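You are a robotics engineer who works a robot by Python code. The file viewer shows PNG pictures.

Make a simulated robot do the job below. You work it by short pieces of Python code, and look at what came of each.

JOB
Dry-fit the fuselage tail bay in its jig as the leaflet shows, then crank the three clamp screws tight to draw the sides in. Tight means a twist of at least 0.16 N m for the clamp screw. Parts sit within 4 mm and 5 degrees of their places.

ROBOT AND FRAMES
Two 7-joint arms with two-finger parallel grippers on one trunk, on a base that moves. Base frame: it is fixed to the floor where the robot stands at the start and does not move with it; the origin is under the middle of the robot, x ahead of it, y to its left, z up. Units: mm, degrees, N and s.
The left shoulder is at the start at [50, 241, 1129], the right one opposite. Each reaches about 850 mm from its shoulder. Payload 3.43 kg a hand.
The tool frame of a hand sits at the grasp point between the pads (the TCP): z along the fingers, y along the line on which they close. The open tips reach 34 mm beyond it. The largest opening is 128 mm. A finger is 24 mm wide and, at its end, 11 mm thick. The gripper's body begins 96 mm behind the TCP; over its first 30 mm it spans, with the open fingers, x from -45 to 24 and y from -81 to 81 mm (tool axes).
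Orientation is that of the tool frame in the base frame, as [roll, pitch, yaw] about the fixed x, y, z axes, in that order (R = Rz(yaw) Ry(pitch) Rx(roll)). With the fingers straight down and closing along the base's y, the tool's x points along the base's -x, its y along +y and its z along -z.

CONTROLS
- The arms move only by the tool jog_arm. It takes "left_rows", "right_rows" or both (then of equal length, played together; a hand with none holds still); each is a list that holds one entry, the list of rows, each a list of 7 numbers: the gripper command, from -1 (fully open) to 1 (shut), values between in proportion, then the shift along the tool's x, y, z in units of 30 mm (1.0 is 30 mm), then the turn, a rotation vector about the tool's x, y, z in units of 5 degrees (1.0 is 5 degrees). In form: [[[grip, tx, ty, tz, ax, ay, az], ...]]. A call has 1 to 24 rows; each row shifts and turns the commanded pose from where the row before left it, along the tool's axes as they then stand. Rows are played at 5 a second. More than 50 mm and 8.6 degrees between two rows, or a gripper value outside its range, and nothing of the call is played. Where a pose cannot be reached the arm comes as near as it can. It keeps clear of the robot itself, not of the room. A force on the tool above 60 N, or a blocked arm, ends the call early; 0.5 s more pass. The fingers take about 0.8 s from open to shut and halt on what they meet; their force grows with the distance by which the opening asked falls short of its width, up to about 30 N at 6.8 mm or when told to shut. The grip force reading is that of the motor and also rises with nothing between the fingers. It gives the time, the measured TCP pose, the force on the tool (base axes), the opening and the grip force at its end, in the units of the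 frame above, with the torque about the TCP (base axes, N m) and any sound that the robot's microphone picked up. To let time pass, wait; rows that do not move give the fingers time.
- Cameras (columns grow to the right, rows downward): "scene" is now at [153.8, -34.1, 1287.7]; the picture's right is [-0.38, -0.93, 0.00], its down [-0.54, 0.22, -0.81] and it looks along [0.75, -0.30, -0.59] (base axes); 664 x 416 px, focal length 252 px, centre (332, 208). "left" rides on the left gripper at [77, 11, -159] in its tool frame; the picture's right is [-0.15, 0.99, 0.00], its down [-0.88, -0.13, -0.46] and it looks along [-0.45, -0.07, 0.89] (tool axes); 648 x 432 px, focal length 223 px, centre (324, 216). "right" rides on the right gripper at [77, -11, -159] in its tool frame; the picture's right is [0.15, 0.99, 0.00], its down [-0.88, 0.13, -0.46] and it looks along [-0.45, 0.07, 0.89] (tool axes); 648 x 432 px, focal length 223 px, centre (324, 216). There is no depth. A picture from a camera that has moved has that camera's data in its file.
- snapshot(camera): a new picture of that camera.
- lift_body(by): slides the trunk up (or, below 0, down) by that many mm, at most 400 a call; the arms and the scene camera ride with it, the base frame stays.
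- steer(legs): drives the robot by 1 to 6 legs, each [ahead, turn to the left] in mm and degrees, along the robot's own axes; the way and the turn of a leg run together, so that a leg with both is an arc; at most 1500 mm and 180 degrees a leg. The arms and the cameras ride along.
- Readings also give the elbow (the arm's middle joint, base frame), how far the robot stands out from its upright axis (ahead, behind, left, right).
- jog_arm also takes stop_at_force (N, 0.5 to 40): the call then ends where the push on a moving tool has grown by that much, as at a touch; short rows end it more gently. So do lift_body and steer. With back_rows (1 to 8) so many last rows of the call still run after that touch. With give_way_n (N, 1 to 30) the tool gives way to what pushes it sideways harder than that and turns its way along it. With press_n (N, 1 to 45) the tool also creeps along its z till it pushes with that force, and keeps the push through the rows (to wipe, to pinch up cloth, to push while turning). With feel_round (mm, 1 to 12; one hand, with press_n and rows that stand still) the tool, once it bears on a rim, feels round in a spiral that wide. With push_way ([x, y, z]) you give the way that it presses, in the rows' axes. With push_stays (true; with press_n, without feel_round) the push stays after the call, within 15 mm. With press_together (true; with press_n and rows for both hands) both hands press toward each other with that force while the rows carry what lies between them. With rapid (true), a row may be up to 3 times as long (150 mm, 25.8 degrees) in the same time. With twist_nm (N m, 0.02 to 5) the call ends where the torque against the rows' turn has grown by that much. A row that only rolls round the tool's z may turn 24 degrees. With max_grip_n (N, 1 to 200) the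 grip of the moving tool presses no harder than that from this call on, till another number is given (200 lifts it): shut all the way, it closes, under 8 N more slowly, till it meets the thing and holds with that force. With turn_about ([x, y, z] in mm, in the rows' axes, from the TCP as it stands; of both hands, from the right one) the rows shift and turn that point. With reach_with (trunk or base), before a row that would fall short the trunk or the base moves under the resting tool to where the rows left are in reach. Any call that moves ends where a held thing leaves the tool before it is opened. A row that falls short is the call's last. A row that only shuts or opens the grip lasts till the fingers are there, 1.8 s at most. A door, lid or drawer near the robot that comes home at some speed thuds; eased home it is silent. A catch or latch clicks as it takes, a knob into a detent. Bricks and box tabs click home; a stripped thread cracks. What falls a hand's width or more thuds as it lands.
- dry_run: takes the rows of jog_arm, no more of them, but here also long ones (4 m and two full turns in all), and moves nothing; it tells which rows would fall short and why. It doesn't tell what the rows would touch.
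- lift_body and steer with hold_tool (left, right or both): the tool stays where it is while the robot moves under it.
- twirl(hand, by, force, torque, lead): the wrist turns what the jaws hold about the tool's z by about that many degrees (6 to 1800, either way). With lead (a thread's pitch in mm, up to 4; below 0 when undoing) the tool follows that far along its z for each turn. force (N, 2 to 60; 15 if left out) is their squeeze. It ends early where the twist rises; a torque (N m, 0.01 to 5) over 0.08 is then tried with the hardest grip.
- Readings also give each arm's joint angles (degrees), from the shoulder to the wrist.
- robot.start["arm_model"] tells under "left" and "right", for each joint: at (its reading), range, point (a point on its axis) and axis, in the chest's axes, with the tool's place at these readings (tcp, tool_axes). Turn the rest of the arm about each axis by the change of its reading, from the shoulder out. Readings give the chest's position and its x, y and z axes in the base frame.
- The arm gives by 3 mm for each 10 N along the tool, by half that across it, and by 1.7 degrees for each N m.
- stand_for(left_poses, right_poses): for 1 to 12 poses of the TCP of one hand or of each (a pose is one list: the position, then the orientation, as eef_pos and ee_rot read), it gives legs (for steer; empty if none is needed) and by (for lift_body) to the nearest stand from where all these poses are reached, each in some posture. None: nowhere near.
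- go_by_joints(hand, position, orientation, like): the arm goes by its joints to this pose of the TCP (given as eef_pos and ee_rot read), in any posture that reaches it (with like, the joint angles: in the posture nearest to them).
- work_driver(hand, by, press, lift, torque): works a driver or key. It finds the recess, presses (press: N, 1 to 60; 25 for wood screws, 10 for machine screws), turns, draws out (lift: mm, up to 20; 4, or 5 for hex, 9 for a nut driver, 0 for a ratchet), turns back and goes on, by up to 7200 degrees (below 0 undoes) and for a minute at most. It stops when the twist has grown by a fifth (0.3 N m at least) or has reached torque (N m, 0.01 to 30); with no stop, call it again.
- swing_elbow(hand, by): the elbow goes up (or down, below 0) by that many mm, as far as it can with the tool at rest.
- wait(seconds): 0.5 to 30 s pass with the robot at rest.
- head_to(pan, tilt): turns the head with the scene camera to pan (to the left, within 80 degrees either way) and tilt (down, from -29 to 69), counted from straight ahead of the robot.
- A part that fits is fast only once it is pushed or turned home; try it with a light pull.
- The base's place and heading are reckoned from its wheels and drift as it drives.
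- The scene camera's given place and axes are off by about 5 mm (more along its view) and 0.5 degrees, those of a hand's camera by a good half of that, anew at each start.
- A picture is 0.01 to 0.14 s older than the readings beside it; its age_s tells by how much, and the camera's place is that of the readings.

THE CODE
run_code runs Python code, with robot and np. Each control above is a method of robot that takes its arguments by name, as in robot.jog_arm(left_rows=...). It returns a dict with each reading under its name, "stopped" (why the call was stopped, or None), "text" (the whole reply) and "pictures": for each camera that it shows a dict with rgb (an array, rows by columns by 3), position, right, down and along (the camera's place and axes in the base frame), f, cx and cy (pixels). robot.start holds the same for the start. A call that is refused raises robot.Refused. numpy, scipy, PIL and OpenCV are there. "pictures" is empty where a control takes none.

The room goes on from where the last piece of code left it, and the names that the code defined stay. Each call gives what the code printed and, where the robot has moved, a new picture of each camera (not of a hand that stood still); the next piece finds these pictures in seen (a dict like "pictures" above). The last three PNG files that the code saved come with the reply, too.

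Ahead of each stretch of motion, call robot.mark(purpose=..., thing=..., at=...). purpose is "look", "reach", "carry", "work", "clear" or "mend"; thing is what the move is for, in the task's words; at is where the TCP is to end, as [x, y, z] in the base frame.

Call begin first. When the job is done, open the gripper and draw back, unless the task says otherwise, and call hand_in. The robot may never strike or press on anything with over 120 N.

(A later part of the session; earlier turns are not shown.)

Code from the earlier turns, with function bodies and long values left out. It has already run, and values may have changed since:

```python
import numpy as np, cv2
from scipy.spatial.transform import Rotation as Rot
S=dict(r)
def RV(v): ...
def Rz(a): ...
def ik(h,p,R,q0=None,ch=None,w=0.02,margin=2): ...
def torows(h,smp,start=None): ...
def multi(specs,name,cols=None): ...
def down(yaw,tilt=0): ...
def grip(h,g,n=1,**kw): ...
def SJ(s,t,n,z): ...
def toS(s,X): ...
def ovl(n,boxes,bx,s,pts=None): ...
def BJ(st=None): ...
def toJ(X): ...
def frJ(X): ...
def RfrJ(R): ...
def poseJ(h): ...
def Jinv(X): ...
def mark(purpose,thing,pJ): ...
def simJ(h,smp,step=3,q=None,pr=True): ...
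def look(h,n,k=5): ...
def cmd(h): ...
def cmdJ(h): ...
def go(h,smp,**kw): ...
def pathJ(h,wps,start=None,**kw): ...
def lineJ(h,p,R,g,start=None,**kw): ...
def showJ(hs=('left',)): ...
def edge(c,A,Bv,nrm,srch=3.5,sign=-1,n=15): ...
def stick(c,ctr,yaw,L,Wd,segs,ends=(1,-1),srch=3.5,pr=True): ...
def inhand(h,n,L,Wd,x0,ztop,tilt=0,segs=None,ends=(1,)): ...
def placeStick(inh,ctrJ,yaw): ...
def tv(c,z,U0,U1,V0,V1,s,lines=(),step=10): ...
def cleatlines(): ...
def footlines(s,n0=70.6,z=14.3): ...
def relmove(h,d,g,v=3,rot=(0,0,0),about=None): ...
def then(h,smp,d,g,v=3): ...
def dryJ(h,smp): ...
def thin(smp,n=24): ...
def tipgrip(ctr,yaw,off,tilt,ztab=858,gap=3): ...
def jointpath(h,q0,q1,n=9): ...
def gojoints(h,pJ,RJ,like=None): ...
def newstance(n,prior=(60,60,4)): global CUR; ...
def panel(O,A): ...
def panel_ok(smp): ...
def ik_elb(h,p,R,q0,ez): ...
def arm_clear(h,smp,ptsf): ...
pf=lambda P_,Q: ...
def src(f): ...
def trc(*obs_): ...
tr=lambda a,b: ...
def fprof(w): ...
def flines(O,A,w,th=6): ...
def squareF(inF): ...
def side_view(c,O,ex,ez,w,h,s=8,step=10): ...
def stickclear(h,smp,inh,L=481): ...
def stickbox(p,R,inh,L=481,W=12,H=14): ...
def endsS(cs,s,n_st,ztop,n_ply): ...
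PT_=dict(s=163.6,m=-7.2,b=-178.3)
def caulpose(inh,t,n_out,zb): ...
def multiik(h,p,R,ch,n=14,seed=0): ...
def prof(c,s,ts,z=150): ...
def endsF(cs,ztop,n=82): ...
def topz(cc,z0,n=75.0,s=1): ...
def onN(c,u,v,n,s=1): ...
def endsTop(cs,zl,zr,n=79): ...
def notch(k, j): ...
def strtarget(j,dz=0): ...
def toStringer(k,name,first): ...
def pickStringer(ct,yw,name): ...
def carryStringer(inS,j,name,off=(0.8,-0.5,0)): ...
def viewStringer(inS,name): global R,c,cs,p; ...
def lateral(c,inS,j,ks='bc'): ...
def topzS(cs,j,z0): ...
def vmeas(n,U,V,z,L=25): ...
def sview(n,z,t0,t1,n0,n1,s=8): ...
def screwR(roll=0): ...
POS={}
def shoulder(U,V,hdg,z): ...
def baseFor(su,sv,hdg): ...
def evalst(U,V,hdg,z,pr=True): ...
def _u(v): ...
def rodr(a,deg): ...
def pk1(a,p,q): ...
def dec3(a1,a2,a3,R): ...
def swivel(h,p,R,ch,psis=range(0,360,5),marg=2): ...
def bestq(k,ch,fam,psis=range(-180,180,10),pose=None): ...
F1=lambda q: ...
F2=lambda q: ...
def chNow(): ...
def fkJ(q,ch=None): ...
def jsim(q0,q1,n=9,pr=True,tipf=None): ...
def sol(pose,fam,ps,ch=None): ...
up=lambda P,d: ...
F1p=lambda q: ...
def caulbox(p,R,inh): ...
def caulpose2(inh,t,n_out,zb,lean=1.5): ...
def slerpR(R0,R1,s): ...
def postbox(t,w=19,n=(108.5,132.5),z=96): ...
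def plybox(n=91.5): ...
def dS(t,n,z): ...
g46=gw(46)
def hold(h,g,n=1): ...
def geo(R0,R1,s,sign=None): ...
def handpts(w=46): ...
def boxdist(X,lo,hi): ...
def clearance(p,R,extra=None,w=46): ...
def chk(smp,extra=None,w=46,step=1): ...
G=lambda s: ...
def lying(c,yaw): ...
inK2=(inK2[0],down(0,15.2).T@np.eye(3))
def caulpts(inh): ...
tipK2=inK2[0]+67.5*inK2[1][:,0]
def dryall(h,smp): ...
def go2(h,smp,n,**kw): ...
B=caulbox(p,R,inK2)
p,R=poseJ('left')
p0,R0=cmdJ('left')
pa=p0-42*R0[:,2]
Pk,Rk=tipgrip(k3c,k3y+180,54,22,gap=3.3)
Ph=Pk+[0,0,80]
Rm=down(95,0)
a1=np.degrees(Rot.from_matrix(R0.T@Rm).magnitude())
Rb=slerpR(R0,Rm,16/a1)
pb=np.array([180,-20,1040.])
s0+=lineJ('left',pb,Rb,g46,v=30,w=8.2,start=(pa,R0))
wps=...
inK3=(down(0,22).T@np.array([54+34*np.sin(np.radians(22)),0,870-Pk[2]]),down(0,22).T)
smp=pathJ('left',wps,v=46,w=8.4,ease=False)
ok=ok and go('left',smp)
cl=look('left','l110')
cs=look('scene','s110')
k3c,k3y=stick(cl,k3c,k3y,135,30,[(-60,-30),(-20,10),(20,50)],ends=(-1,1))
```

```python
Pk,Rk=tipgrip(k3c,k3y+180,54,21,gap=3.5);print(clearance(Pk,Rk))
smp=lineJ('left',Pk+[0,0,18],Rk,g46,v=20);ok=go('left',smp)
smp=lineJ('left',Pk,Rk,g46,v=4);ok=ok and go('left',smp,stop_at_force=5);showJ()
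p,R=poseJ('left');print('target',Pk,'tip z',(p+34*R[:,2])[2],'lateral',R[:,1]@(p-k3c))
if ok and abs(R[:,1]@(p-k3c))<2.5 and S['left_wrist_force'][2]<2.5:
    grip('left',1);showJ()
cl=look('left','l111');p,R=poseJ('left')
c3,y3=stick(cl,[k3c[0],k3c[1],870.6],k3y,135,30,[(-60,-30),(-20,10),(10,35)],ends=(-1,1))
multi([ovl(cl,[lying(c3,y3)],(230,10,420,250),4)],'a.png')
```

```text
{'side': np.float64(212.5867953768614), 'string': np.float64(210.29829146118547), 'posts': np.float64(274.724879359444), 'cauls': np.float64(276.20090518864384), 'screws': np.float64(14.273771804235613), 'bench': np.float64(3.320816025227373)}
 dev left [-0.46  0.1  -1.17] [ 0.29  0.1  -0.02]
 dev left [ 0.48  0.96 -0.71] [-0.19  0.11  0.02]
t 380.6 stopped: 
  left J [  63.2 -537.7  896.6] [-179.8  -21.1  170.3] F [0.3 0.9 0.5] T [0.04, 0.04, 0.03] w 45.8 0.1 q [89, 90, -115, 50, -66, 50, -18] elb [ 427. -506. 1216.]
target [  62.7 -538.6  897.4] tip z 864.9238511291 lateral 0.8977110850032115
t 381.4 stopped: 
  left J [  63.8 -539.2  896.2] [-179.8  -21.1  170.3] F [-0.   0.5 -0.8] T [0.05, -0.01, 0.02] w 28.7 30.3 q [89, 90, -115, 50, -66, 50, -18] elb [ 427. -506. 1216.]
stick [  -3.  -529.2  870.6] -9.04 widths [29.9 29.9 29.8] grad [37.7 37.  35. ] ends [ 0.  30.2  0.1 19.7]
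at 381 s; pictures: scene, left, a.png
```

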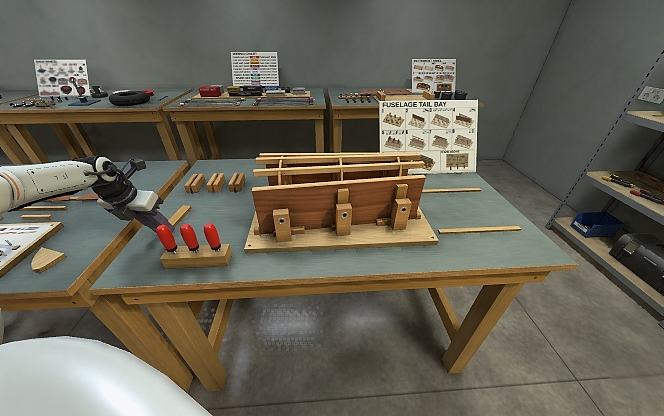

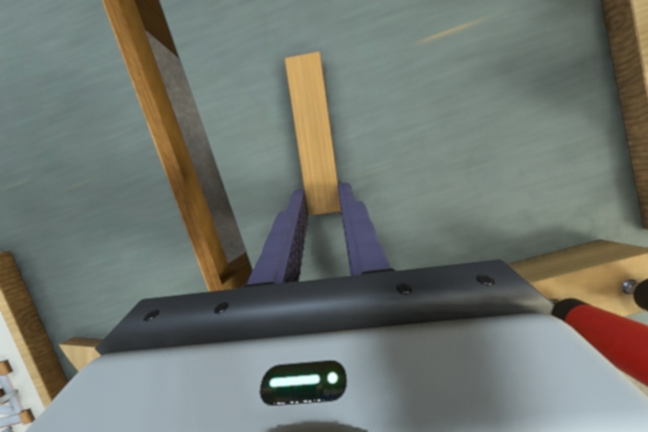

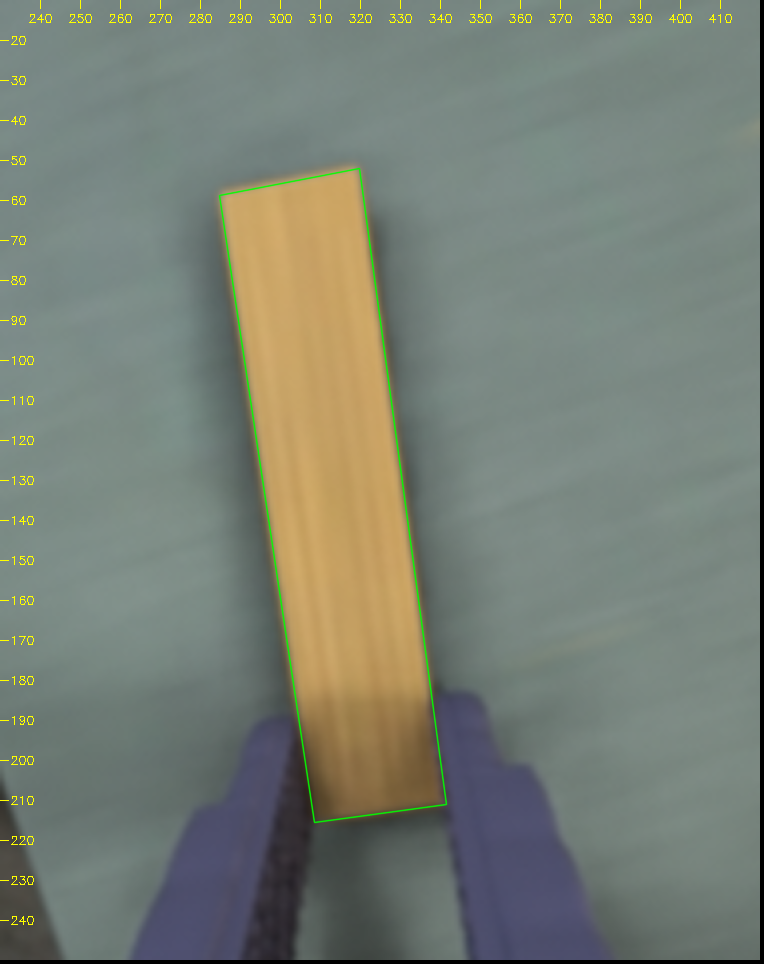

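```python
inK3=(R.T@(c3-p),down(0,21.1).T);inK3[0][1]=0;tipK3=inK3[0]+67.5*inK3[1][:,0];print(inK3)
mark('carry','third caul',caulpose2(inK3,PT_['b'],102,0)[0])
p0,R0=cmdJ('left')
pl=np.array([120,-520,1085.]);Rl=down(160,21)
smp=pathJ('left',[(p0+[0,-2,70],R0,1),(p0+[10,0,130],slerpR(R0,Rl,.4),1),(pl,Rl,1)],v=32,w=6)
o=simJ('left',smp,step=3);chk(smp,caulpts(inK3),30)
qa=o[-1][0]
def jchk(q0,q1,extra,w=30,n=17):
    out=[]
    for s in np.linspace(0,1,n):
        T,R,pts=fkJ(q0+s*(q1-q0));d=clearance(T,R,extra,w);k=min(d,key=d.get);out.append('%s %s %d'%(np.round(T).astype(int).tolist(),k,d[k]))
    print(' | '.join(out))
for n_,zb in((150,130),):
    H=caulpose2(inK3,PT_['b'],n_,zb)
    for ps in(-140,-120,-100):
        qb=sol(H,F2,ps)
        if qb is not None: print(n_,zb,ps,np.round(qb),jsim(qa,qb,17,False));jchk(qa,qb,caulpts(inK3))
```

```text
(array([53.1,  0. , 48.1]), array([[ 0.9,  0. ,  0.4],
       [-0. , -1. ,  0. ],
       [ 0.4, -0. , -0.9]]))
0 [  91   91 -113   51  -70   53  -17] 0.0 tcp [  63. -539.  913.] elb [ 433. -513. 1215.]
3 [ 99  96 -98  57 -87  70 -14] 0.0 tcp [  71. -538. 1001.] elb [ 453. -528. 1218.]
6 [104 102 -85  69 -94  86 -15] 0.0 tcp [ 112. -523. 1075.] elb [ 481. -546. 1213.]
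7 [104 103 -83  71 -95  89 -15] 0.0 tcp [ 120. -520. 1085.] elb [ 485. -548. 1212.]
0 [  63 -539  913] screws 14 | 1 [  63 -539  943] screws 35 | 2 [  66 -539  973] screws 63 | 3 [  71 -538 1001] screws 90 | 4 [  81 -535 1028] screws 90 | 5 [  94 -530 1052] screws 82 | 6 [ 112 -523 1075] screws 79 | 7 [ 120 -520 1085] screws 81 | 
150 130 -140 [  24.   39.  -10.  136.  -13. -108.   47.] (314, 1009, 368, 255)
[120, -520, 1085] screws 80 | [67, -439, 1125] string 124 | [36, -349, 1168] string 94 | [26, -257, 1210] string 112 | [35, -172, 1253] string 157 | [57, -102, 1294] string 166 | [86, -50, 1333] string 182 | [113, -18, 1368] string 200 | [134, -6, 1395] string 221 | [146, -8, 1411] string 230 | [148, -22, 1413] string 235 | [144, -43, 1399] string 231 | [137, -67, 1368] string 217 | [133, -92, 1323] string 178 | [138, -116, 1266] string 95 | [154, -139, 1203] string 39 | [184, -162, 1140] cauls 32
150 130 -120 [  32.   57.  -24.  136.    1. -110.   67.] (282, 889, 368, 244)
[120, -520, 1085] screws 80 | [72, -446, 1121] string 133 | [41, -366, 1161] string 101 | [29, -285, 1203] string 106 | [33, -211, 1245] string 147 | [47, -149, 1286] string 154 | [66, -103, 1323] string 170 | [86, -73, 1355] string 191 | [101, -58, 1378] string 208 | [109, -55, 1389] string 210 | [112, -61, 1387] string 217 | [112, -73, 1370] string 205 | [112, -88, 1340] side 196 | [116, -104, 1297] string 140 | [128, -122, 1246] string 69 | [151, -141, 1192] string 37 | [184, -162, 1140] cauls 32
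150 130 -100 [  60.   71.  -58.  136.   14. -107.   86.] (255, 798, 368, 235)
[120, -520, 1085] screws 80 | [76, -451, 1115] screws 129 | [48, -377, 1151] string 104 | [36, -306, 1190] string 99 | [35, -241, 1231] string 130 | [44, -188, 1271] string 144 | [56, -148, 1307] string 159 | [68, -120, 1337] string 182 | [78, -104, 1357] string 192 | [84, -97, 1365] string 198 | [87, -97, 1360] string 199 | [89, -101, 1342] string 186 | [94, -108, 1312] string 162 | [104, -116, 1273] string 103 | [122, -128, 1228] string 44 | [149, -143, 1182] side 28 | [184, -162, 1140] cauls 32
at 381 s; pictures: none, as the robot has not moved
```

```python
from scipy.optimize import minimize
CH=chNow();H=caulpose2(inK3,PT_['b'],150,135);EX=caulpts(inK3)
def segcost(q0,q1,n=7,ex=EX):
    L=0;ang=0;pen=0;prev=None
    for s in np.linspace(0,1,n):
        T,R,pts=fkJ(q0+s*(q1-q0),CH)
        if prev is not None: L+=np.linalg.norm(T-prev[0]);ang+=np.degrees(np.arccos(np.clip((np.trace(prev[1].T@R)-1)/2,-1,1)))
        prev=(T,R)
        if 0<s: pen+=max(0,50-min(clearance(T,R,ex,30).values()))**2*(s<1)+max(0,45-min(clearance(T,R,ex,30).values()))**2*(s==1)
    return L,ang,pen
qs=ik('left',frJ(p0+[10,0,130]),RfrJ(R0))[0];print(np.round(qs))
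for ps in(-120,-100):
    qb=sol(H,F2,ps)
    def f(x):
        q=np.r_[x[:5],22,x[5]];a=segcost(qs,q);b=segcost(q,qb);return a[0]+b[0]+2.0*(a[1]+b[1])+0.2*(a[2]+b[2])+0.3*np.abs(q-qs)[:4].sum()+0.3*np.abs(q-qb)[:4].sum()
    x0=np.delete((qs+qb)/2,5);s=minimize(f,x0,method='Powell',options=dict(maxfev=700,xtol=.5,ftol=1e-3))
    qm=np.r_[s.x[:5],22,s.x[5]];print(ps,np.round(qm),np.round(qb),jsim(qs,qm,13,False),jsim(qm,qb,13,False));jchk(qs,qm,EX,n=7);jchk(qm,qb,EX,n=9);print(np.round(fkJ(qm)[2][3]),np.round(fkJ(qm)[1],2))
```

```text
[ 99.  96. -92.  58. -91.  75. -10.]
-120 [ 68. 131. -80. 113. -48.  22.  22.] [  33.   57.  -25.  136.    1. -110.   66.] (22, 211, 203, 58) (153, 463, 221, 156)
[73, -538, 1027] screws 98 | [75, -512, 1028] screws 88 | [84, -485, 1038] screws 84 | [99, -458, 1053] screws 79 | [119, -431, 1073] screws 74 | [141, -405, 1095] screws 77 | [166, -380, 1115] screws 89
[166, -380, 1115] screws 89 | [128, -287, 1171] string 94 | [114, -212, 1221] string 133 | [113, -161, 1258] side 153 | [116, -135, 1278] string 170 | [121, -128, 1275] string 136 | [130, -134, 1248] string 81 | [150, -147, 1202] string 34 | [184, -162, 1145] cauls 32
[ 617. -577. 1296.] [[-0.7 -0.1 -0.7]
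 [-0.6  0.7  0.5]
 [ 0.5  0.7 -0.5]]
-100 [ 98. 131. -99. 112. -68.  22.  41.] [  61.   71.  -58.  136.   15. -107.   86.] (22, 193, 185, 75) (185, 478, 232, 144)
[73, -538, 1027] screws 98 | [70, -519, 1031] screws 96 | [74, -496, 1038] screws 95 | [85, -469, 1050] screws 87 | [101, -442, 1065] screws 78 | [122, -414, 1084] screws 74 | [148, -388, 1107] screws 90
[148, -388, 1107] screws 90 | [122, -321, 1190] string 116 | [112, -267, 1255] string 169 | [109, -228, 1297] side 177 | [107, -203, 1310] string 184 | [109, -185, 1295] string 144 | [118, -173, 1256] string 83 | [142, -164, 1202] string 29 | [184, -162, 1145] cauls 32
[ 627. -584. 1194.] [[-0.6 -0.1 -0.8]
 [-0.8  0.5  0.5]
 [ 0.3  0.9 -0.3]]
at 381 s; pictures: none, as the robot has not moved
```

```python
qm=np.array([85,131,-90,113,-58,20,33.]);pm,Rm,_=fkJ(qm);print(pm,np.round(Rm,2))
smp=pathJ('left',[(p0+[0,-2,70],R0,1),(p0+[10,5,135],slerpR(R0,Rm,.08),1),(np.array([95,-460,1065.]),slerpR(R0,Rm,.55),1),(pm,Rm,1)],v=34,w=7.5)
o=simJ('left',smp,step=3);chk(smp,EX,30);print(dryJ('left',smp))
qa=o[-1][0]
for ps in(-140,-120,-100):
    qb=sol(H,F2,ps)
    if qb is not None: print(ps,np.round(qb),jsim(qa,qb,17,False));jchk(qa,qb,EX,n=13)
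```

```text
[ 153.3 -392.8 1126.7] [[-0.6 -0.1 -0.8]
 [-0.7  0.5  0.5]
 [ 0.4  0.8 -0.4]]
0 [  91   91 -112   51  -71   53  -16] 0.0 tcp [  63. -539.  915.] elb [ 434. -513. 1215.]
3 [100  97 -97  58 -86  70 -10] 0.0 tcp [  70. -533. 1007.] elb [ 458. -532. 1217.]
6 [104 106 -94  72 -81  67   4] 0.0 tcp [  84. -495. 1049.] elb [ 500. -555. 1204.]
9 [108 118 -96  90 -76  54  21] 0.0 tcp [ 108. -447. 1078.] elb [ 555. -573. 1180.]
12 [110 130 -97 110 -79  39  42] 0.0 tcp [ 147. -400. 1120.] elb [ 618. -578. 1155.]
13 [110 132 -97 113 -81  36  46] 0.0 tcp [ 153. -393. 1127.] elb [ 627. -578. 1152.]
0 [  63 -539  915] screws 15 | 1 [  64 -539  947] screws 39 | 2 [  66 -538  980] screws 70 | 3 [  70 -533 1007] screws 93 | 4 [  75 -524 1028] screws 93 | 5 [  80 -511 1041] screws 92 | 6 [  84 -495 1049] screws 90 | 7 [  90 -479 1057] screws 88 | 8 [  98 -463 1067] screws 85 | 9 [ 108 -447 1078] screws 84 | 10 [ 120 -431 1092] screws 86 | 11 [ 134 -415 1106] screws 92 | 12 [ 147 -400 1120] screws 102 | 13 [ 153 -393 1127] screws 107 | 
every row is in reach
-140 [  25.   40.  -10.  136.  -12. -108.   46.] (307, 782, 233, 188)
[153, -393, 1127] screws 107 | [135, -327, 1211] string 140 | [136, -253, 1282] string 198 | [152, -183, 1339] string 226 | [176, -128, 1383] string 253 | [197, -91, 1416] string 269 | [209, -74, 1434] string 284 | [208, -73, 1436] side 274 | [195, -83, 1417] side 259 | [177, -100, 1376] side 245 | [164, -120, 1313] string 155 | [163, -141, 1233] string 64 | [184, -162, 1145] cauls 32
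-120 [  33.   57.  -25.  136.    1. -110.   66.] (266, 673, 233, 172)
[153, -393, 1127] screws 107 | [137, -337, 1204] string 140 | [135, -277, 1271] string 188 | [143, -222, 1325] string 218 | [155, -177, 1367] string 234 | [165, -146, 1395] string 253 | [168, -128, 1408] string 261 | [165, -121, 1404] side 244 | [157, -121, 1381] side 233 | [149, -127, 1339] string 195 | [147, -136, 1282] string 114 | [158, -147, 1215] string 48 | [184, -162, 1145] cauls 32
-100 [  61.   71.  -58.  136.   15. -107.   86.] (231, 568, 233, 160)
[153, -393, 1127] screws 107 | [139, -340, 1193] string 135 | [135, -292, 1251] string 172 | [137, -252, 1301] string 207 | [139, -222, 1338] string 213 | [140, -200, 1361] string 229 | [136, -186, 1369] string 228 | [131, -176, 1361] side 214 | [126, -169, 1337] string 191 | [126, -163, 1298] string 135 | [134, -160, 1250] string 71 | [153, -159, 1197] string 42 | [184, -162, 1145] cauls 32
at 381 s; pictures: scene
```

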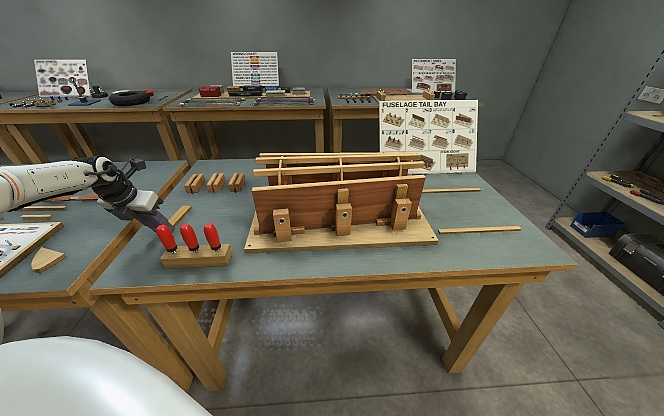

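```python
H=caulpose2(inK3,PT_['b'],113,110)
qs=ik('left',frJ(p0+[5,0,120]),RfrJ(R0))[0]
for j6 in(-25,-40):
    qb=sol(H,F2,-115)
    def f(x):
        q=np.r_[x[:5],j6,x[5]];a=segcost(qs,q,9);T,R,_=fkJ(q,CH)
        return a[0]+np.linalg.norm(T-H[0])+2.0*(a[1]+np.degrees(Rot.from_matrix(R.T@H[1]).magnitude()))+0.2*a[2]+0.3*np.abs(q-qs)[:4].sum()+0.3*np.abs(q-qb)[:4].sum()+3*max(0,q[1]-130)+3*max(0,q[3]-130)
    x0=np.array([60,120,-60,115,-20,30.]);s=minimize(f,x0,method='Powell',options=dict(maxfev=900,xtol=.5,ftol=1e-3))
    qm=np.r_[s.x[:5],j6,s.x[5]];print(j6,round(s.fun),np.round(qm),np.round(qb),jsim(qs,qm,13,False));jchk(qs,qm,EX,n=9);print(np.round(fkJ(qm)[2][3]),np.round(fkJ(qm)[1],2))
```

```text
-25 916 [ 46. 115. -76. 115. -37. -25. 107.] [  31.   61.  -27.  130.    2. -100.   71.] (52, 257, 219, 149)
[68, -538, 1017] screws 99 | [46, -500, 1019] screws 107 | [34, -461, 1027] screws 94 | [31, -424, 1039] screws 59 | [34, -391, 1054] screws 48 | [42, -366, 1070] screws 56 | [54, -348, 1083] screws 54 | [68, -338, 1094] string 48 | [86, -336, 1099] string 52
[ 520. -552. 1306.] [[-0.  -0.4 -0.9]
 [-0.6 -0.8  0.3]
 [-0.8  0.5 -0.2]]
-40 948 [ 40. 110. -75. 111. -46. -40. 110.] [  31.   61.  -27.  130.    2. -100.   71.] (63, 272, 218, 151)
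[68, -538, 1017] screws 99 | [38, -502, 1020] screws 107 | [19, -463, 1028] screws 97 | [11, -425, 1040] screws 63 | [11, -391, 1056] screws 49 | [17, -365, 1072] screws 48 | [30, -348, 1087] screws 51 | [46, -340, 1100] screws 49 | [66, -341, 1110] screws 44
[ 494. -543. 1294.] [[-0.1 -0.2 -1. ]
 [-0.6 -0.8  0.3]
 [-0.8  0.6 -0.1]]
at 381 s; pictures: none, as the robot has not moved
```

```python
def segcost2(q0,q1,n=9,mg=85):
    L=0;ang=0;pen=0;prev=None
    for s in np.linspace(0,1,n):
        T,R,pts=fkJ(q0+s*(q1-q0),CH)
        if prev is not None: L+=np.linalg.norm(T-prev[0]);ang+=np.degrees(np.arccos(np.clip((np.trace(prev[1].T@R)-1)/2,-1,1)))
        prev=(T,R);pen+=max(0,mg-min(clearance(T,R,EX,30).values()))**2
    return L,ang,pen
qs=ik('left',frJ(p0+[5,0,140]),RfrJ(R0))[0];sols={}
for j6 in(-45,-60):
    def f(x):
        q=np.r_[x[:5],j6,x[5]];a=segcost2(qs,q,9);T,R,_=fkJ(q,CH)
        return a[0]+np.linalg.norm(T-H[0])+2.0*(a[1]+np.degrees(Rot.from_matrix(R.T@H[1]).magnitude()))+0.2*a[2]+0.3*np.abs(q-qs)[:4].sum()+0.6*np.abs(q-qb)[:4].sum()+3*max(0,q[1]-105)+3*max(0,q[3]-130)
    x0=np.array([40,105,-60,118,-30,90.]);s=minimize(f,x0,method='Powell',options=dict(maxfev=900,xtol=.5,ftol=1e-3))
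    qm=np.r_[s.x[:5],j6,s.x[5]];sols[j6]=qm;print(j6,round(s.fun),np.round(qm),np.round(qb),jsim(qs,qm,13,False));jchk(qs,qm,EX,n=9);print(np.round(fkJ(qm)[2][3]),np.round(fkJ(qm)[1],2))
    T,R,_=fkJ(qm);sm=pathJ('left',[(np.array([190,-200,1140.]),slerpR(R,H[1],.8),1),(H[0]+[10,-3,6],H[1],1),(H[0],H[1],1)],start=(T,R),v=30,w=7);simJ('left',sm,q=qm,step=3);chk(sm,EX,30)
```

```text
-45 1051 [ 41. 111. -71. 111. -38. -45.  94.] [  31.   61.  -27.  130.    2. -100.   71.] (68, 286, 212, 147)
[68, -538, 1037] screws 105 | [33, -498, 1044] screws 128 | [11, -456, 1058] screws 120 | [0, -416, 1077] screws 93 | [-1, -384, 1098] screws 84 | [5, -362, 1119] screws 84 | [16, -351, 1137] string 82 | [32, -351, 1149] screws 83 | [52, -362, 1154] screws 85
[ 497. -544. 1298.] [[-0.1 -0.1 -1. ]
 [-0.7 -0.7  0.1]
 [-0.7  0.8  0.1]]
0 [ 40 111 -70 115 -33 -48  91] 0.0 tcp [  62. -350. 1153.] elb [ 497. -543. 1299.]
3 [ 42 106 -63 131 -10 -65  83] 0.0 tcp [ 115. -288. 1147.] elb [ 480. -539. 1280.]
6 [ 47  91 -56 140   5 -89  81] 0.0 tcp [ 167. -226. 1142.] elb [ 432. -512. 1224.]
9 [  52   73  -53  132   11 -100   85] 0.0 tcp [ 157. -170. 1125.] elb [ 382. -449. 1166.]
10 [ 52  71 -53 130  10 -99  85] 0.0 tcp [ 147. -165. 1120.] elb [ 380. -444. 1162.]
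0 [  62 -350 1153] screws 83 | 1 [  80 -329 1151] string 84 | 2 [  98 -309 1149] string 71 | 3 [ 115 -288 1147] string 53 | 4 [ 133 -267 1146] string 41 | 5 [ 151 -246 1144] side 26 | 6 [ 167 -226 1142] side 3 | 7 [ 173 -206 1138] side 16 | 8 [ 172 -187 1133] cauls 12 | 9 [ 157 -170 1125] cauls 4 | 10 [ 147 -165 1120] cauls 0 | 
-60 1084 [ 31. 111. -66. 116. -41. -60.  96.] [  31.   61.  -27.  130.    2. -100.   71.] (87, 327, 231, 151)
[68, -538, 1037] screws 105 | [28, -497, 1045] screws 128 | [4, -451, 1062] screws 121 | [-6, -408, 1084] screws 96 | [-5, -373, 1109] screws 85 | [6, -349, 1133] string 84 | [23, -338, 1152] string 84 | [45, -339, 1165] screws 83 | [73, -350, 1172] screws 84
[ 486. -535. 1309.] [[-0.2  0.1 -1. ]
 [-0.7 -0.7  0.1]
 [-0.7  0.7  0.2]]
0 [ 31 111 -65 120 -36 -62  94] 0.0 tcp [  83. -338. 1169.] elb [ 485. -535. 1307.]
3 [ 36 103 -57 135 -12 -77  84] 0.0 tcp [ 134. -273. 1155.] elb [ 463. -530. 1270.]
6 [ 43  83 -50 140   4 -97  80] 0.0 tcp [ 174. -208. 1140.] elb [ 411. -490. 1193.]
9 [ 47  70 -47 130   9 -99  83] 0.0 tcp [ 147. -165. 1120.] elb [ 382. -442. 1151.]
0 [  83 -338 1169] screws 83 | 1 [ 100 -316 1164] screws 88 | 2 [ 117 -294 1160] string 72 | 3 [ 134 -273 1155] string 48 | 4 [ 151 -251 1151] side 36 | 5 [ 167 -229 1146] side 5 | 6 [ 174 -208 1140] side 14 | 7 [ 172 -188 1133] cauls 11 | 8 [ 157 -170 1125] cauls 4 | 9 [ 147 -165 1120] cauls 0 |
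at 381 s; pictures: none, as the robot has not moved
```

```python
qm=np.array([31,104,-62,121,-33,-66,95.]);T,Rq,_=fkJ(qm);print(T,np.round(Rq,2),jsim(qs,qm,13,False));jchk(qs,qm,EX,n=11)
def tail(T,R): return pathJ('left',[(np.array([150,-255,1200.]),slerpR(R,H[1],.6),1),(np.array([168,-175,1175.]),slerpR(R,H[1],.95),1),(H[0]+[10,0,15],H[1],1),(H[0],H[1],1)],start=(T,R),v=26,w=7)
sm=tail(T,Rq);simJ('left',sm,q=qm,step=2);chk(sm,EX,30)
```

```text
[  85.9 -301.2 1151.3] [[-0.2  0.  -1. ]
 [-0.6 -0.8  0.1]
 [-0.8  0.6  0.1]] (96, 397, 264, 163)
[68, -538, 1037] screws 105 | [30, -491, 1048] screws 131 | [4, -440, 1064] screws 130 | [-9, -389, 1084] string 95 | [-11, -345, 1105] string 61 | [-6, -309, 1126] string 46 | [6, -286, 1143] string 46 | [21, -274, 1156] string 62 | [39, -274, 1161] string 67 | [60, -283, 1159] side 68 | [86, -301, 1151] screws 59
0 [ 32 105 -60 124 -27 -67  93] 0.0 tcp [  94. -295. 1158.] elb [ 467. -531. 1280.]
2 [ 37 105 -53 134  -6 -73  87] 0.0 tcp [ 125. -273. 1181.] elb [ 471. -533. 1281.]
4 [ 43  96 -44 138  11 -84  80] 0.0 tcp [ 149. -243. 1192.] elb [ 446. -522. 1247.]
6 [ 48  80 -41 137  15 -99  76] 0.0 tcp [ 162. -200. 1181.] elb [ 400. -478. 1189.]
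8 [  49   71  -43  133   12 -103   79] 0.0 tcp [ 160. -171. 1151.] elb [ 381. -444. 1158.]
10 [ 46  70 -46 130   9 -99  82] 0.0 tcp [ 147. -165. 1120.] elb [ 382. -442. 1147.]
0 [  94 -295 1158] string 69 | 1 [ 110 -284 1169] string 58 | 2 [ 125 -273 1181] string 47 | 3 [ 139 -259 1189] string 34 | 4 [ 149 -243 1192] string 40 | 5 [ 157 -222 1189] side 35 | 6 [ 162 -200 1181] side 27 | 7 [ 163 -183 1168] side 22 | 8 [ 160 -171 1151] cauls 9 | 9 [ 153 -165 1129] cauls 1 | 10 [ 147 -165 1120] cauls 0 |
at 381 s; pictures: none, as the robot has not moved
```

```python
smp=pathJ('left',[(p0+[0,-2,70],R0,1),(p0+[5,0,145],R0,1)],v=30,w=7.5)
ok=go('left',smp);showJ()
qs=np.array(S['left_joint angles']);qm=np.array([32,109,-65,117,-38,-61,96.]);T,Rq,_=fkJ(qm);print(T,jsim(qs,qm,13,False));jchk(qs,qm,EX,n=11)
sm=tail(T,Rq);simJ('left',sm,q=qm,step=3);chk(sm,EX,30)
```

```text
dev left [-0.81  1.77 -1.27] [-0.06  0.03  0.01]
t 383.0 stopped: 
  left J [  67.1 -536.5 1040.8] [-179.9  -21.   170.3] F [-0.2  0.3 -0.8] T [0.01, -0.02, 0.01] w 28.7 30.5 q [100, 95, -90, 56, -93, 77, -11] elb [ 446. -524. 1224.]
[  73.4 -336.5 1167.4] (89, 346, 238, 155)
[67, -538, 1041] screws 106 | [33, -501, 1049] screws 132 | [8, -460, 1061] screws 133 | [-5, -419, 1079] screws 114 | [-10, -382, 1098] string 92 | [-7, -352, 1118] string 79 | [1, -331, 1136] string 69 | [14, -319, 1151] string 70 | [30, -317, 1162] string 83 | [50, -323, 1167] screws 83 | [73, -337, 1167] screws 75
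0 [ 33 109 -63 120 -33 -62  94] 0.0 tcp [  82. -328. 1171.] elb [ 482. -535. 1300.]
3 [ 38 106 -52 135  -3 -73  83] 0.0 tcp [ 128. -278. 1190.] elb [ 477. -536. 1287.]
6 [ 46  87 -41 138  13 -93  75] 0.0 tcp [ 158. -219. 1189.] elb [ 418. -499. 1211.]
9 [  48   70  -43  133   12 -103   79] 0.0 tcp [ 160. -171. 1150.] elb [ 381. -443. 1156.]
11 [ 45  69 -45 130   9 -99  82] 0.0 tcp [ 147. -165. 1120.] elb [ 382. -442. 1146.]
0 [  82 -328 1171] screws 82 | 1 [  97 -311 1178] string 97 | 2 [ 113 -295 1184] string 79 | 3 [ 128 -278 1190] string 60 | 4 [ 141 -260 1194] string 41 | 5 [ 151 -241 1193] string 41 | 6 [ 158 -219 1189] side 35 | 7 [ 162 -198 1180] side 26 | 8 [ 163 -182 1167] side 21 | 9 [ 160 -171 1150] cauls 9 | 10 [ 153 -165 1129] cauls 1 | 11 [ 147 -165 1120] cauls 0 |
at 383 s; pictures: scene, left
```

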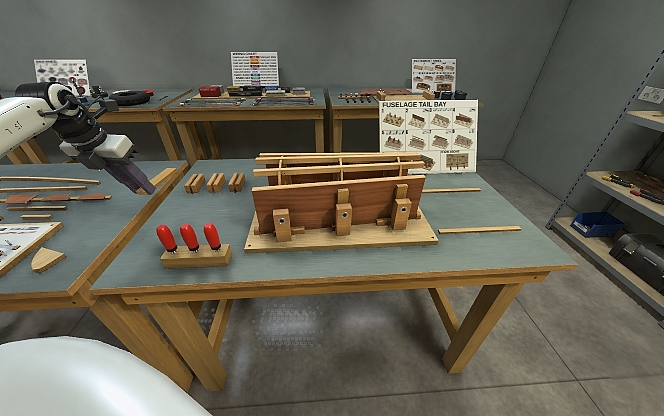

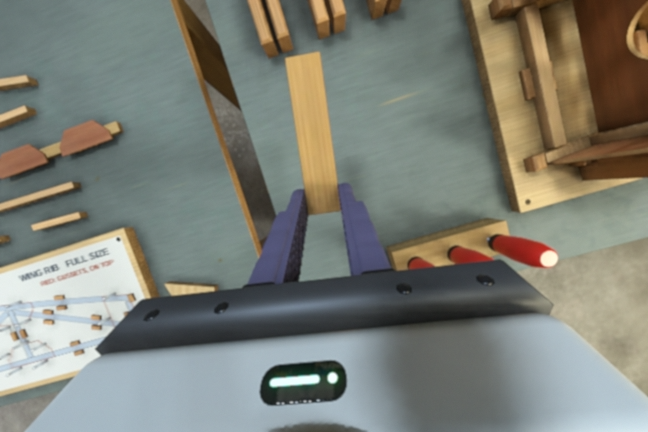

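```python
look('left','l112')
try:
    r=gojoints('left',T,Rq,like=qm);showJ()
except robot.Refused as e: print('refused',e)
cl=look('left','l113');p,R=poseJ('left')
multi([ovl(cl,[caulbox(p,R,inK3)],(230,10,420,250),3)],'a.png')
sm=tail(*cmdJ('left'));simJ('left',sm,step=3);chk(sm,EX,30);print(dryJ('left',sm+lineJ('left',*caulpose2(inK3,PT_['b'],102,0),1,start=H)))
```

```text
refused it found no way there; nothing moved
0 [100  95 -89  61 -96  79 -10] 0.0 tcp [  71. -527. 1048.] elb [ 451. -527. 1221.]
3 [ 101   96  -85   80 -108   86  -10] 0.0 tcp [  87. -470. 1079.] elb [ 454. -529. 1221.]
6 [ 101   93  -83   94 -117   95  -14] 0.0 tcp [ 104. -413. 1111.] elb [ 440. -519. 1225.]
9 [ 102   87  -83  104 -124  104  -21] 0.0 tcp [ 120. -357. 1143.] elb [ 418. -499. 1232.]
12 [ 104   80  -83  112 -130  112  -31] 0.0 tcp [ 137. -300. 1175.] elb [ 392. -470. 1242.]
15 [ 119   73 -102  117 -131  113  -39] 0.0 tcp [ 151. -251. 1196.] elb [ 379. -447. 1271.]
18 [ 119   72 -106  124 -138  111  -52] 0.0 tcp [ 158. -221. 1190.] elb [ 375. -441. 1272.]
21 [ 119   72 -111  129 -145  107  -65] 0.0 tcp [ 164. -194. 1181.] elb [ 374. -440. 1271.]
24 [ 116   73 -117  132 -154   99  -77] 0.0 tcp [ 160. -170. 1151.] elb [ 375. -444. 1262.]
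26 [ 112   73 -120  130 -160   94  -77] 0.0 tcp [ 147. -165. 1120.] elb [ 373. -441. 1255.]
0 [  71 -527 1048] screws 100 | 1 [  76 -508 1058] screws 92 | 2 [  82 -489 1069] screws 87 | 3 [  87 -470 1079] screws 86 | 4 [  93 -451 1090] screws 88 | 5 [  98 -432 1101] screws 92 | 6 [ 104 -413 1111] string 81 | 7 [ 109 -394 1122] string 59 | 8 [ 115 -376 1133] string 38 | 9 [ 120 -357 1143] string 19 | 10 [ 126 -338 1154] string 10 | 11 [ 131 -319 1164] string 16 | 12 [ 137 -300 1175] string 25 | 13 [ 142 -281 1185] string 33 | 14 [ 147 -264 1193] string 40 | 15 [ 151 -251 1196] string 45 | 16 [ 153 -240 1195] side 47 | 17 [ 155 -231 1192] side 42 | 18 [ 158 -221 1190] side 38 | 19 [ 160 -212 1187] side 36 | 20 [ 162 -203 1184] side 35 | 21 [ 164 -194 1181] side 34 | 22 [ 165 -185 1177] side 32 | 23 [ 164 -177 1167] cauls 25 | 24 [ 160 -170 1151] cauls 11 | 25 [ 153 -165 1129] cauls 1 | 26 [ 147 -165 1120] cauls 0 | 
every row is in reach
at 383 s; pictures: scene, a.png
```

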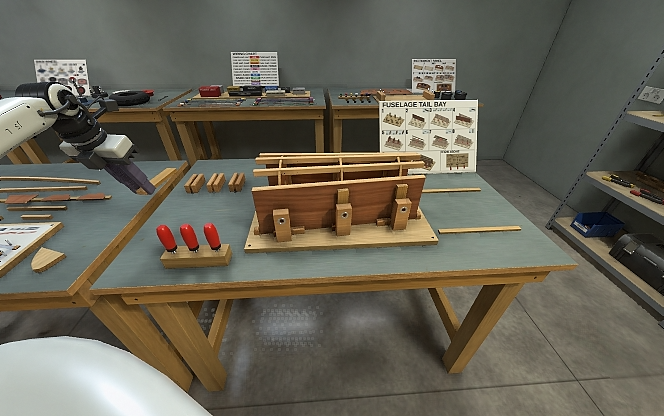

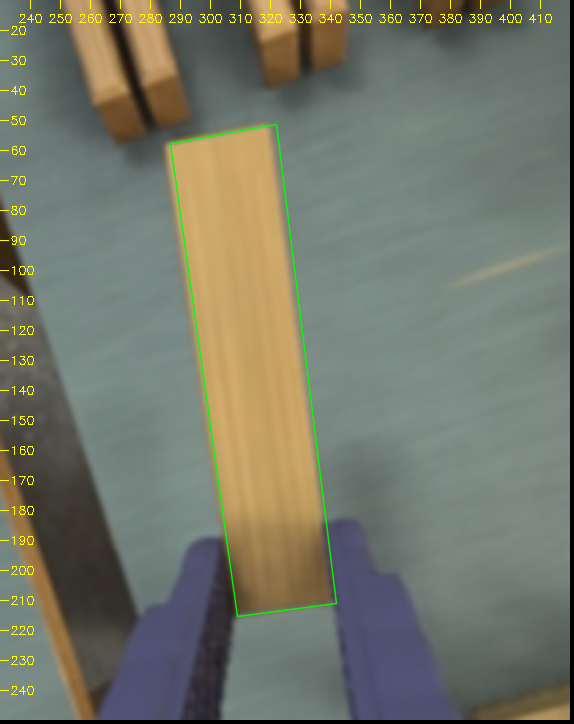

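```python
def toB(L,g=1): return [(frJ(p),RfrJ(R),g) for p,R in L]
def dryL(L): 
    return robot.dry_run(left_rows=[torows('left',toB(L),start=cmd('left'))])['text']
Hf=caulpose2(inK3,PT_['b'],102,0)
S0b=POS['s0b'];S0m=POS['s0m']
# F1 way (yaw decreasing)
sm=tail(*cmdJ('left'));L=[(toJ(p),BJ()[0]@R) for p,R,g in sm[2::3]]+[H,(H[0]*.5+Hf[0]*.5,H[1]),Hf]
print('F1:',dryL(L));print('F1+screw:',dryL(L+[(Hf[0]+[60,0,0],Hf[1]),S0b]))
# along the joint path through the flip
L2=[fkJ(qs+s*(qm-qs))[:2] for s in np.linspace(0,1,13)[1:]];sm=tail(T,Rq);L2+=[(toJ(p),BJ()[0]@R) for p,R,g in sm[1::2]]+[H,Hf]
print(len(L2),'F2:',dryL(L2));print('F2+screw:',dryL(L2+[(Hf[0]+[60,0,0],Hf[1]),S0b]))
print(robot.dry_run(left_rows=[torows('left',toB(L2),start=cmd('left'))]).keys())
```

```text
F1: every row is in reach
F1+screw: left hand would fall short: row 14 (row 14: joint 1, 2 at its end (1 is at the shoulder); short by 65.0 mm and 14.0 degrees; another posture of the arm reaches the last pose; with reach_with the robot looks for a place from which the rows are in reach)
20 F2: every row is in reach
F2+screw: every row is in reach
dict_keys(['stopped', 'text', 'every row is in reach', 'pictures'])
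at 383 s; pictures: scene
```

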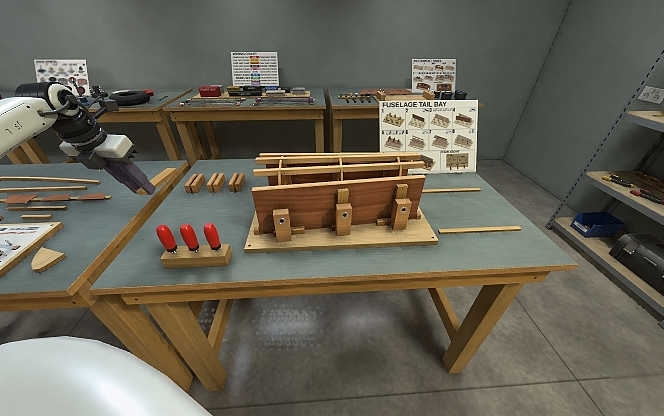

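```python
def jointpath(qlist,v=42,w=8.2,g=1,start=None):
    P=[];
    for a,b in zip(qlist[:-1],qlist[1:]):
        for s in np.linspace(0,1,61)[(1 if P else 0):]: P.append(fkJ(a+s*(b-a))[:2])
    if start is not None:
        dp=start[0]-P[0][0];dR=np.degrees(Rot.from_matrix(start[1]@P[0][1].T).as_rotvec());n=len(P)
        P=[(p+dp*(1-i/(n-1)),RV(dR*(1-i/(n-1)))@R) for i,(p,R) in enumerate(P)]
    c=[0]
    for (p,R),(q,Q) in zip(P[:-1],P[1:]): c.append(c[-1]+max(np.linalg.norm(q-p)/v,np.degrees(Rot.from_matrix(R.T@Q).magnitude())/w))
    c=np.array(c);n=int(np.ceil(c[-1]));out=[]
    for s in np.linspace(0,c[-1],n+1)[1:]:
        i=min(np.searchsorted(c,s),len(c)-1);f=(s-c[i-1])/(c[i]-c[i-1])
        out.append((frJ(P[i-1][0]+f*(P[i][0]-P[i-1][0])),RfrJ(slerpR(P[i-1][1],P[i][1],f)),g))
    return out
fl=jointpath([qs,qm],start=cmdJ('left'));sm=tail(T,Rq);allp=fl+sm
print(len(fl),len(sm));o=simJ('left',allp,step=3)
print(robot.dry_run(left_rows=[torows('left',allp[:21]+toB([H,(Hf[0]+[60,0,0],Hf[1]),S0b]),start=cmd('left'))])['text'])
```

```text
19 12
0 [100  96 -91  60 -90  69  -5] 0.0 tcp [  45. -515. 1045.] elb [ 452. -527. 1220.]
3 [100  98 -96  71 -83  47  15] 0.0 tcp [   2. -444. 1068.] elb [ 462. -535. 1216.]
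6 [ 100  100 -101   80  -79   27   35] 0.0 tcp [ -10. -383. 1098.] elb [ 473. -541. 1212.]
9 [  98  103 -103   90  -90    9   68] 0.0 tcp [  -3. -340. 1127.] elb [ 483. -547. 1211.]
12 [ 147  115 -136   99 -132   15  113] 0.0 tcp [  14. -319. 1151.] elb [ 501. -535. 1115.]
15 [ 168  136 -139  108 -145   24  125] 0.0 tcp [  39. -319. 1165.] elb [ 519. -472. 1011.]
17 [ 168  143 -138  114 -162   25  150] 2.0 tcp [  60. -329. 1168.] elb [ 540. -453.  986.]
18 [ 167  145 -136  116 -162   27  156] 10.4 tcp [  73. -337. 1167.] elb [ 549. -450.  979.]
19 [ 168  145 -136  119 -162   33  159] 14.6 tcp [  82. -328. 1171.] elb [ 547. -448.  979.]
20 [ 168  145 -136  125 -162   42  166] 21.5 tcp [  97. -311. 1178.] elb [ 547. -448.  979.]
21 [ 168  145 -136  130 -162   48  170] 29.4 tcp [ 113. -295. 1184.] elb [ 547. -448.  979.]
22 [ 168  145 -135  133 -159   53  170] 44.9 tcp [ 128. -278. 1190.] elb [ 547. -448.  979.]
23 [ 168  145 -133  136 -154   56  170] 62.9 tcp [ 141. -260. 1194.] elb [ 547. -448.  979.]
24 [ 168  145 -133  137 -149   58  170] 80.8 tcp [ 151. -241. 1193.] elb [ 547. -448.  979.]
25 [ 168  145 -133  136 -145   58  170] 98.2 tcp [ 158. -219. 1189.] elb [ 547. -448.  979.]
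26 [ 168  145 -134  135 -140   57  170] 114.8 tcp [ 162. -198. 1180.] elb [ 547. -448.  979.]
27 [ 168  145 -136  133 -136   55  170] 128.3 tcp [ 163. -182. 1167.] elb [ 547. -448.  979.]
28 [ 168  145 -138  131 -135   53  170] 132.7 tcp [ 160. -171. 1150.] elb [ 547. -447.  978.]
29 [ 168  145 -141  127 -134   50  170] 133.7 tcp [ 153. -165. 1129.] elb [ 547. -446.  978.]
30 [ 168  145 -142  126 -134   49  170] 132.4 tcp [ 147. -165. 1120.] elb [ 547. -446.  978.]
every row is in reach
at 383 s; pictures: scene
```

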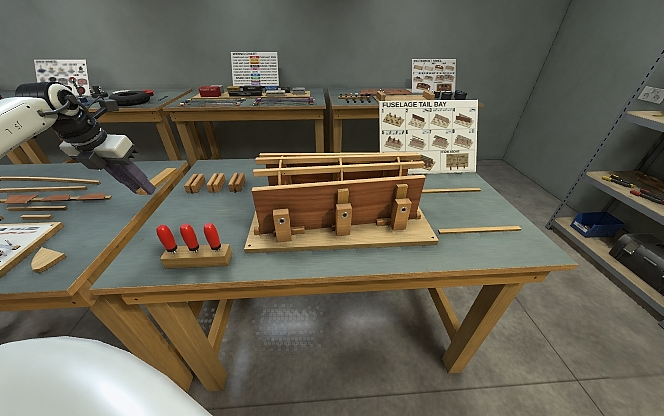

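```python
def probe(pre,sgn,step=40,n=8):
    pre=list(pre);p,R=pre[-1][:2];ext=[(p,R@Rz(sgn*step*(i+1)),1) for i in range(n)]
    t=robot.dry_run(left_rows=[torows('left',pre+ext,start=cmd('left'))])['text'];return len(pre),t[:230]
pre=fl[1::2]+[fl[-1]]+toB([H])
print(probe(pre,1));print(probe(pre,-1))
pre=fl+toB([H])
print(probe(pre,1,60,4));print(probe(pre,-1,75,4))
```

```text
(11, 'left hand would fall short: row 19 (row 19: joint 3, 7 at its end (1 is at the shoulder); short by 3.0 mm and 33.0 degrees; another posture of the arm reaches the last pose; with reach_with the robot looks for a place from which t')
(11, "left hand would fall short: row 16, 17, 18, 19 (row 16: the arm would meet the robot's body; short by 0.0 mm and 20.0 degrees; another posture of the arm reaches the last pose; with reach_with the robot looks for a place from whic")
(20, 'every row is in reach')
(20, "left hand would fall short: row 23, 24 (row 23: the arm would meet the robot's body; short by 1.0 mm and 44.0 degrees; another posture of the arm reaches the last pose; with reach_with the robot looks for a place from which the ro")
at 383 s; pictures: scene
```

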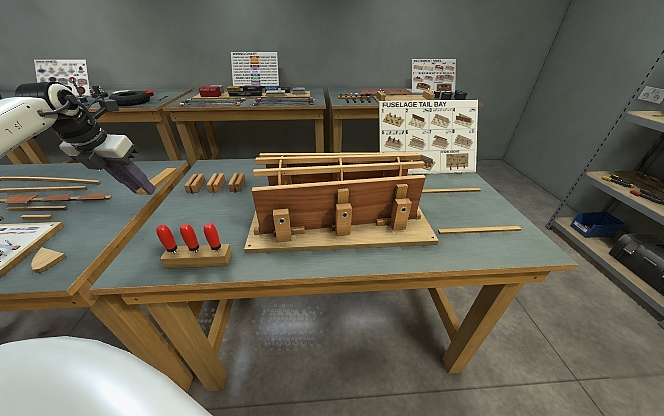

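```python
ok=go('left',fl);showJ()
sm=tail(*cmdJ('left'));simJ('left',sm,step=3);chk(sm,EX,30);print(dryall('left',sm+toB([Hf])))
cl=look('left','l113');p,R=poseJ('left')
multi([ovl(cl,[caulbox(p,R,inK3)],(230,10,420,250),3)],'a.png')
```

```text
dev left [-0.98 -0.15 -1.43] [-0.11 -0.11 -0.33]
t 388.2 stopped: 
  left J [  72.4 -336.7 1166. ] [  75.8   45.1 -106.5] F [ 0.4 -0.3  0.5] T [-0.02, -0.01, -0.01] w 28.7 29.4 q [61, 106, -88, 116, -40, -55, 88] elb [ 496. -550. 1256.]
0 [ 62 107 -86 120 -33 -56  85] 0.0 tcp [  82. -328. 1171.] elb [ 498. -551. 1257.]
3 [ 68 103 -76 135  -4 -72  75] 0.0 tcp [ 128. -278. 1190.] elb [ 483. -544. 1246.]
6 [ 74  88 -70 138  14 -92  77] 0.0 tcp [ 158. -219. 1189.] elb [ 421. -500. 1221.]
9 [  72   75  -70  133   17 -100   87] 0.0 tcp [ 160. -171. 1150.] elb [ 380. -451. 1201.]
11 [ 69  74 -72 130  14 -97  91] 0.0 tcp [ 147. -165. 1120.] elb [ 378. -446. 1192.]
0 [  82 -328 1171] screws 81 | 1 [  97 -311 1177] string 97 | 2 [ 112 -295 1184] string 79 | 3 [ 128 -278 1190] string 60 | 4 [ 141 -260 1194] string 41 | 5 [ 151 -241 1193] string 41 | 6 [ 158 -219 1189] side 35 | 7 [ 162 -198 1180] side 26 | 8 [ 163 -182 1167] side 21 | 9 [ 160 -171 1150] cauls 9 | 10 [ 153 -165 1129] cauls 1 | 11 [ 147 -165 1120] cauls 0 | 
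every row is in reach
at 388 s; pictures: scene, left, a.png
```

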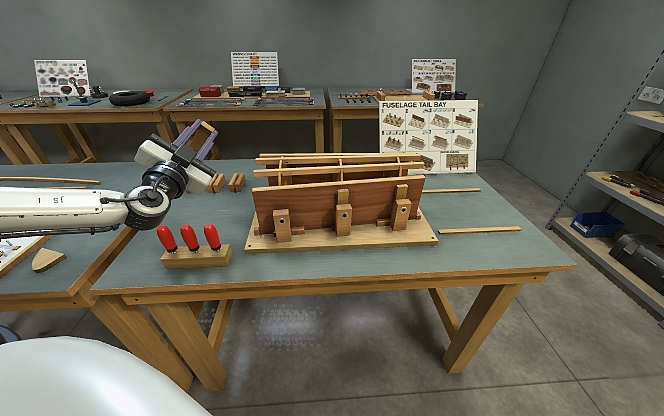

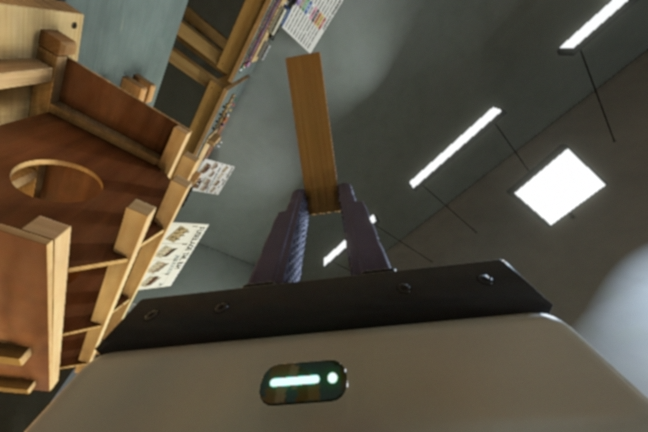

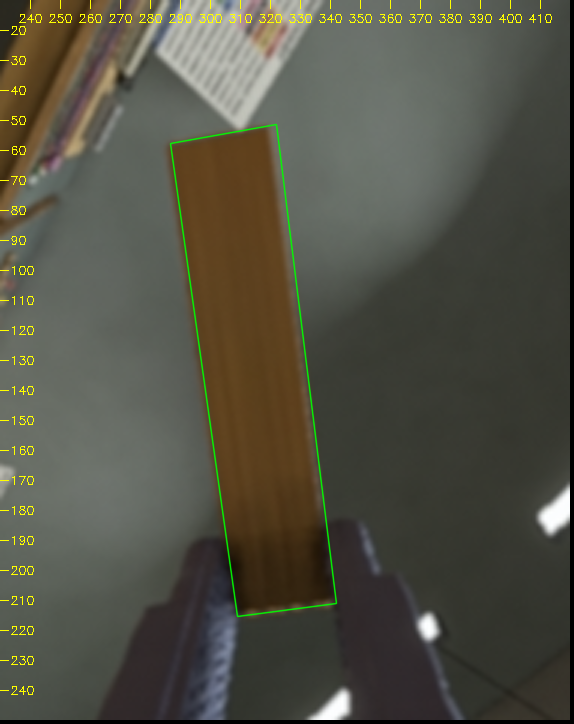

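```python
H=caulpose2(inK3,PT_['b']-1,114,111)
sm=tail(*cmdJ('left'));ok=go('left',sm);showJ()
cl=look('left','l114');cs=look('scene','s114');p,R=poseJ('left');B=caulbox(p,R,inK3);print('bottom',toS(1,p+R@tipK3))
multi([ovl(cl,[postbox(-178.5,20,(107.3,132.2),96.5),B],(250,0,350,70),12),ovl(cl,[plybox(),B],(200,60,420,230),4)],'a.png',cols=1)
for t in (100,50,-50,-100,-140,-220):
    e=edge(cl,SJ(1,t-8,91.5,150),SJ(1,t+8,91.5,150),np.array([0,0,-1.]),3.5);print(t,np.round(e,1),end='; ')
```

```text
dev left [-1.26 -0.33  0.39] [-0.17 -0.17  0.24]
t 391.0 stopped: 
  left J [ 147.1 -166.5 1121. ] [179.5  70.2   4.7] F [-0.3  0.8 -1.4] T [0.02, -0.01, 0.02] w 28.7 29.6 q [67, 74, -70, 130, 14, -98, 90] elb [ 377. -447. 1188.]
bottom [-180.1  113.1  111.3]
100 [-1.4 42.1]; 50 [-1.2 41.8]; -50 [-1.  44.1]; -100 [-0.9 41.4]; -140 [-0.8 42.1]; -220 [-0.5 45.8];
at 391 s; pictures: scene, left, a.png
```

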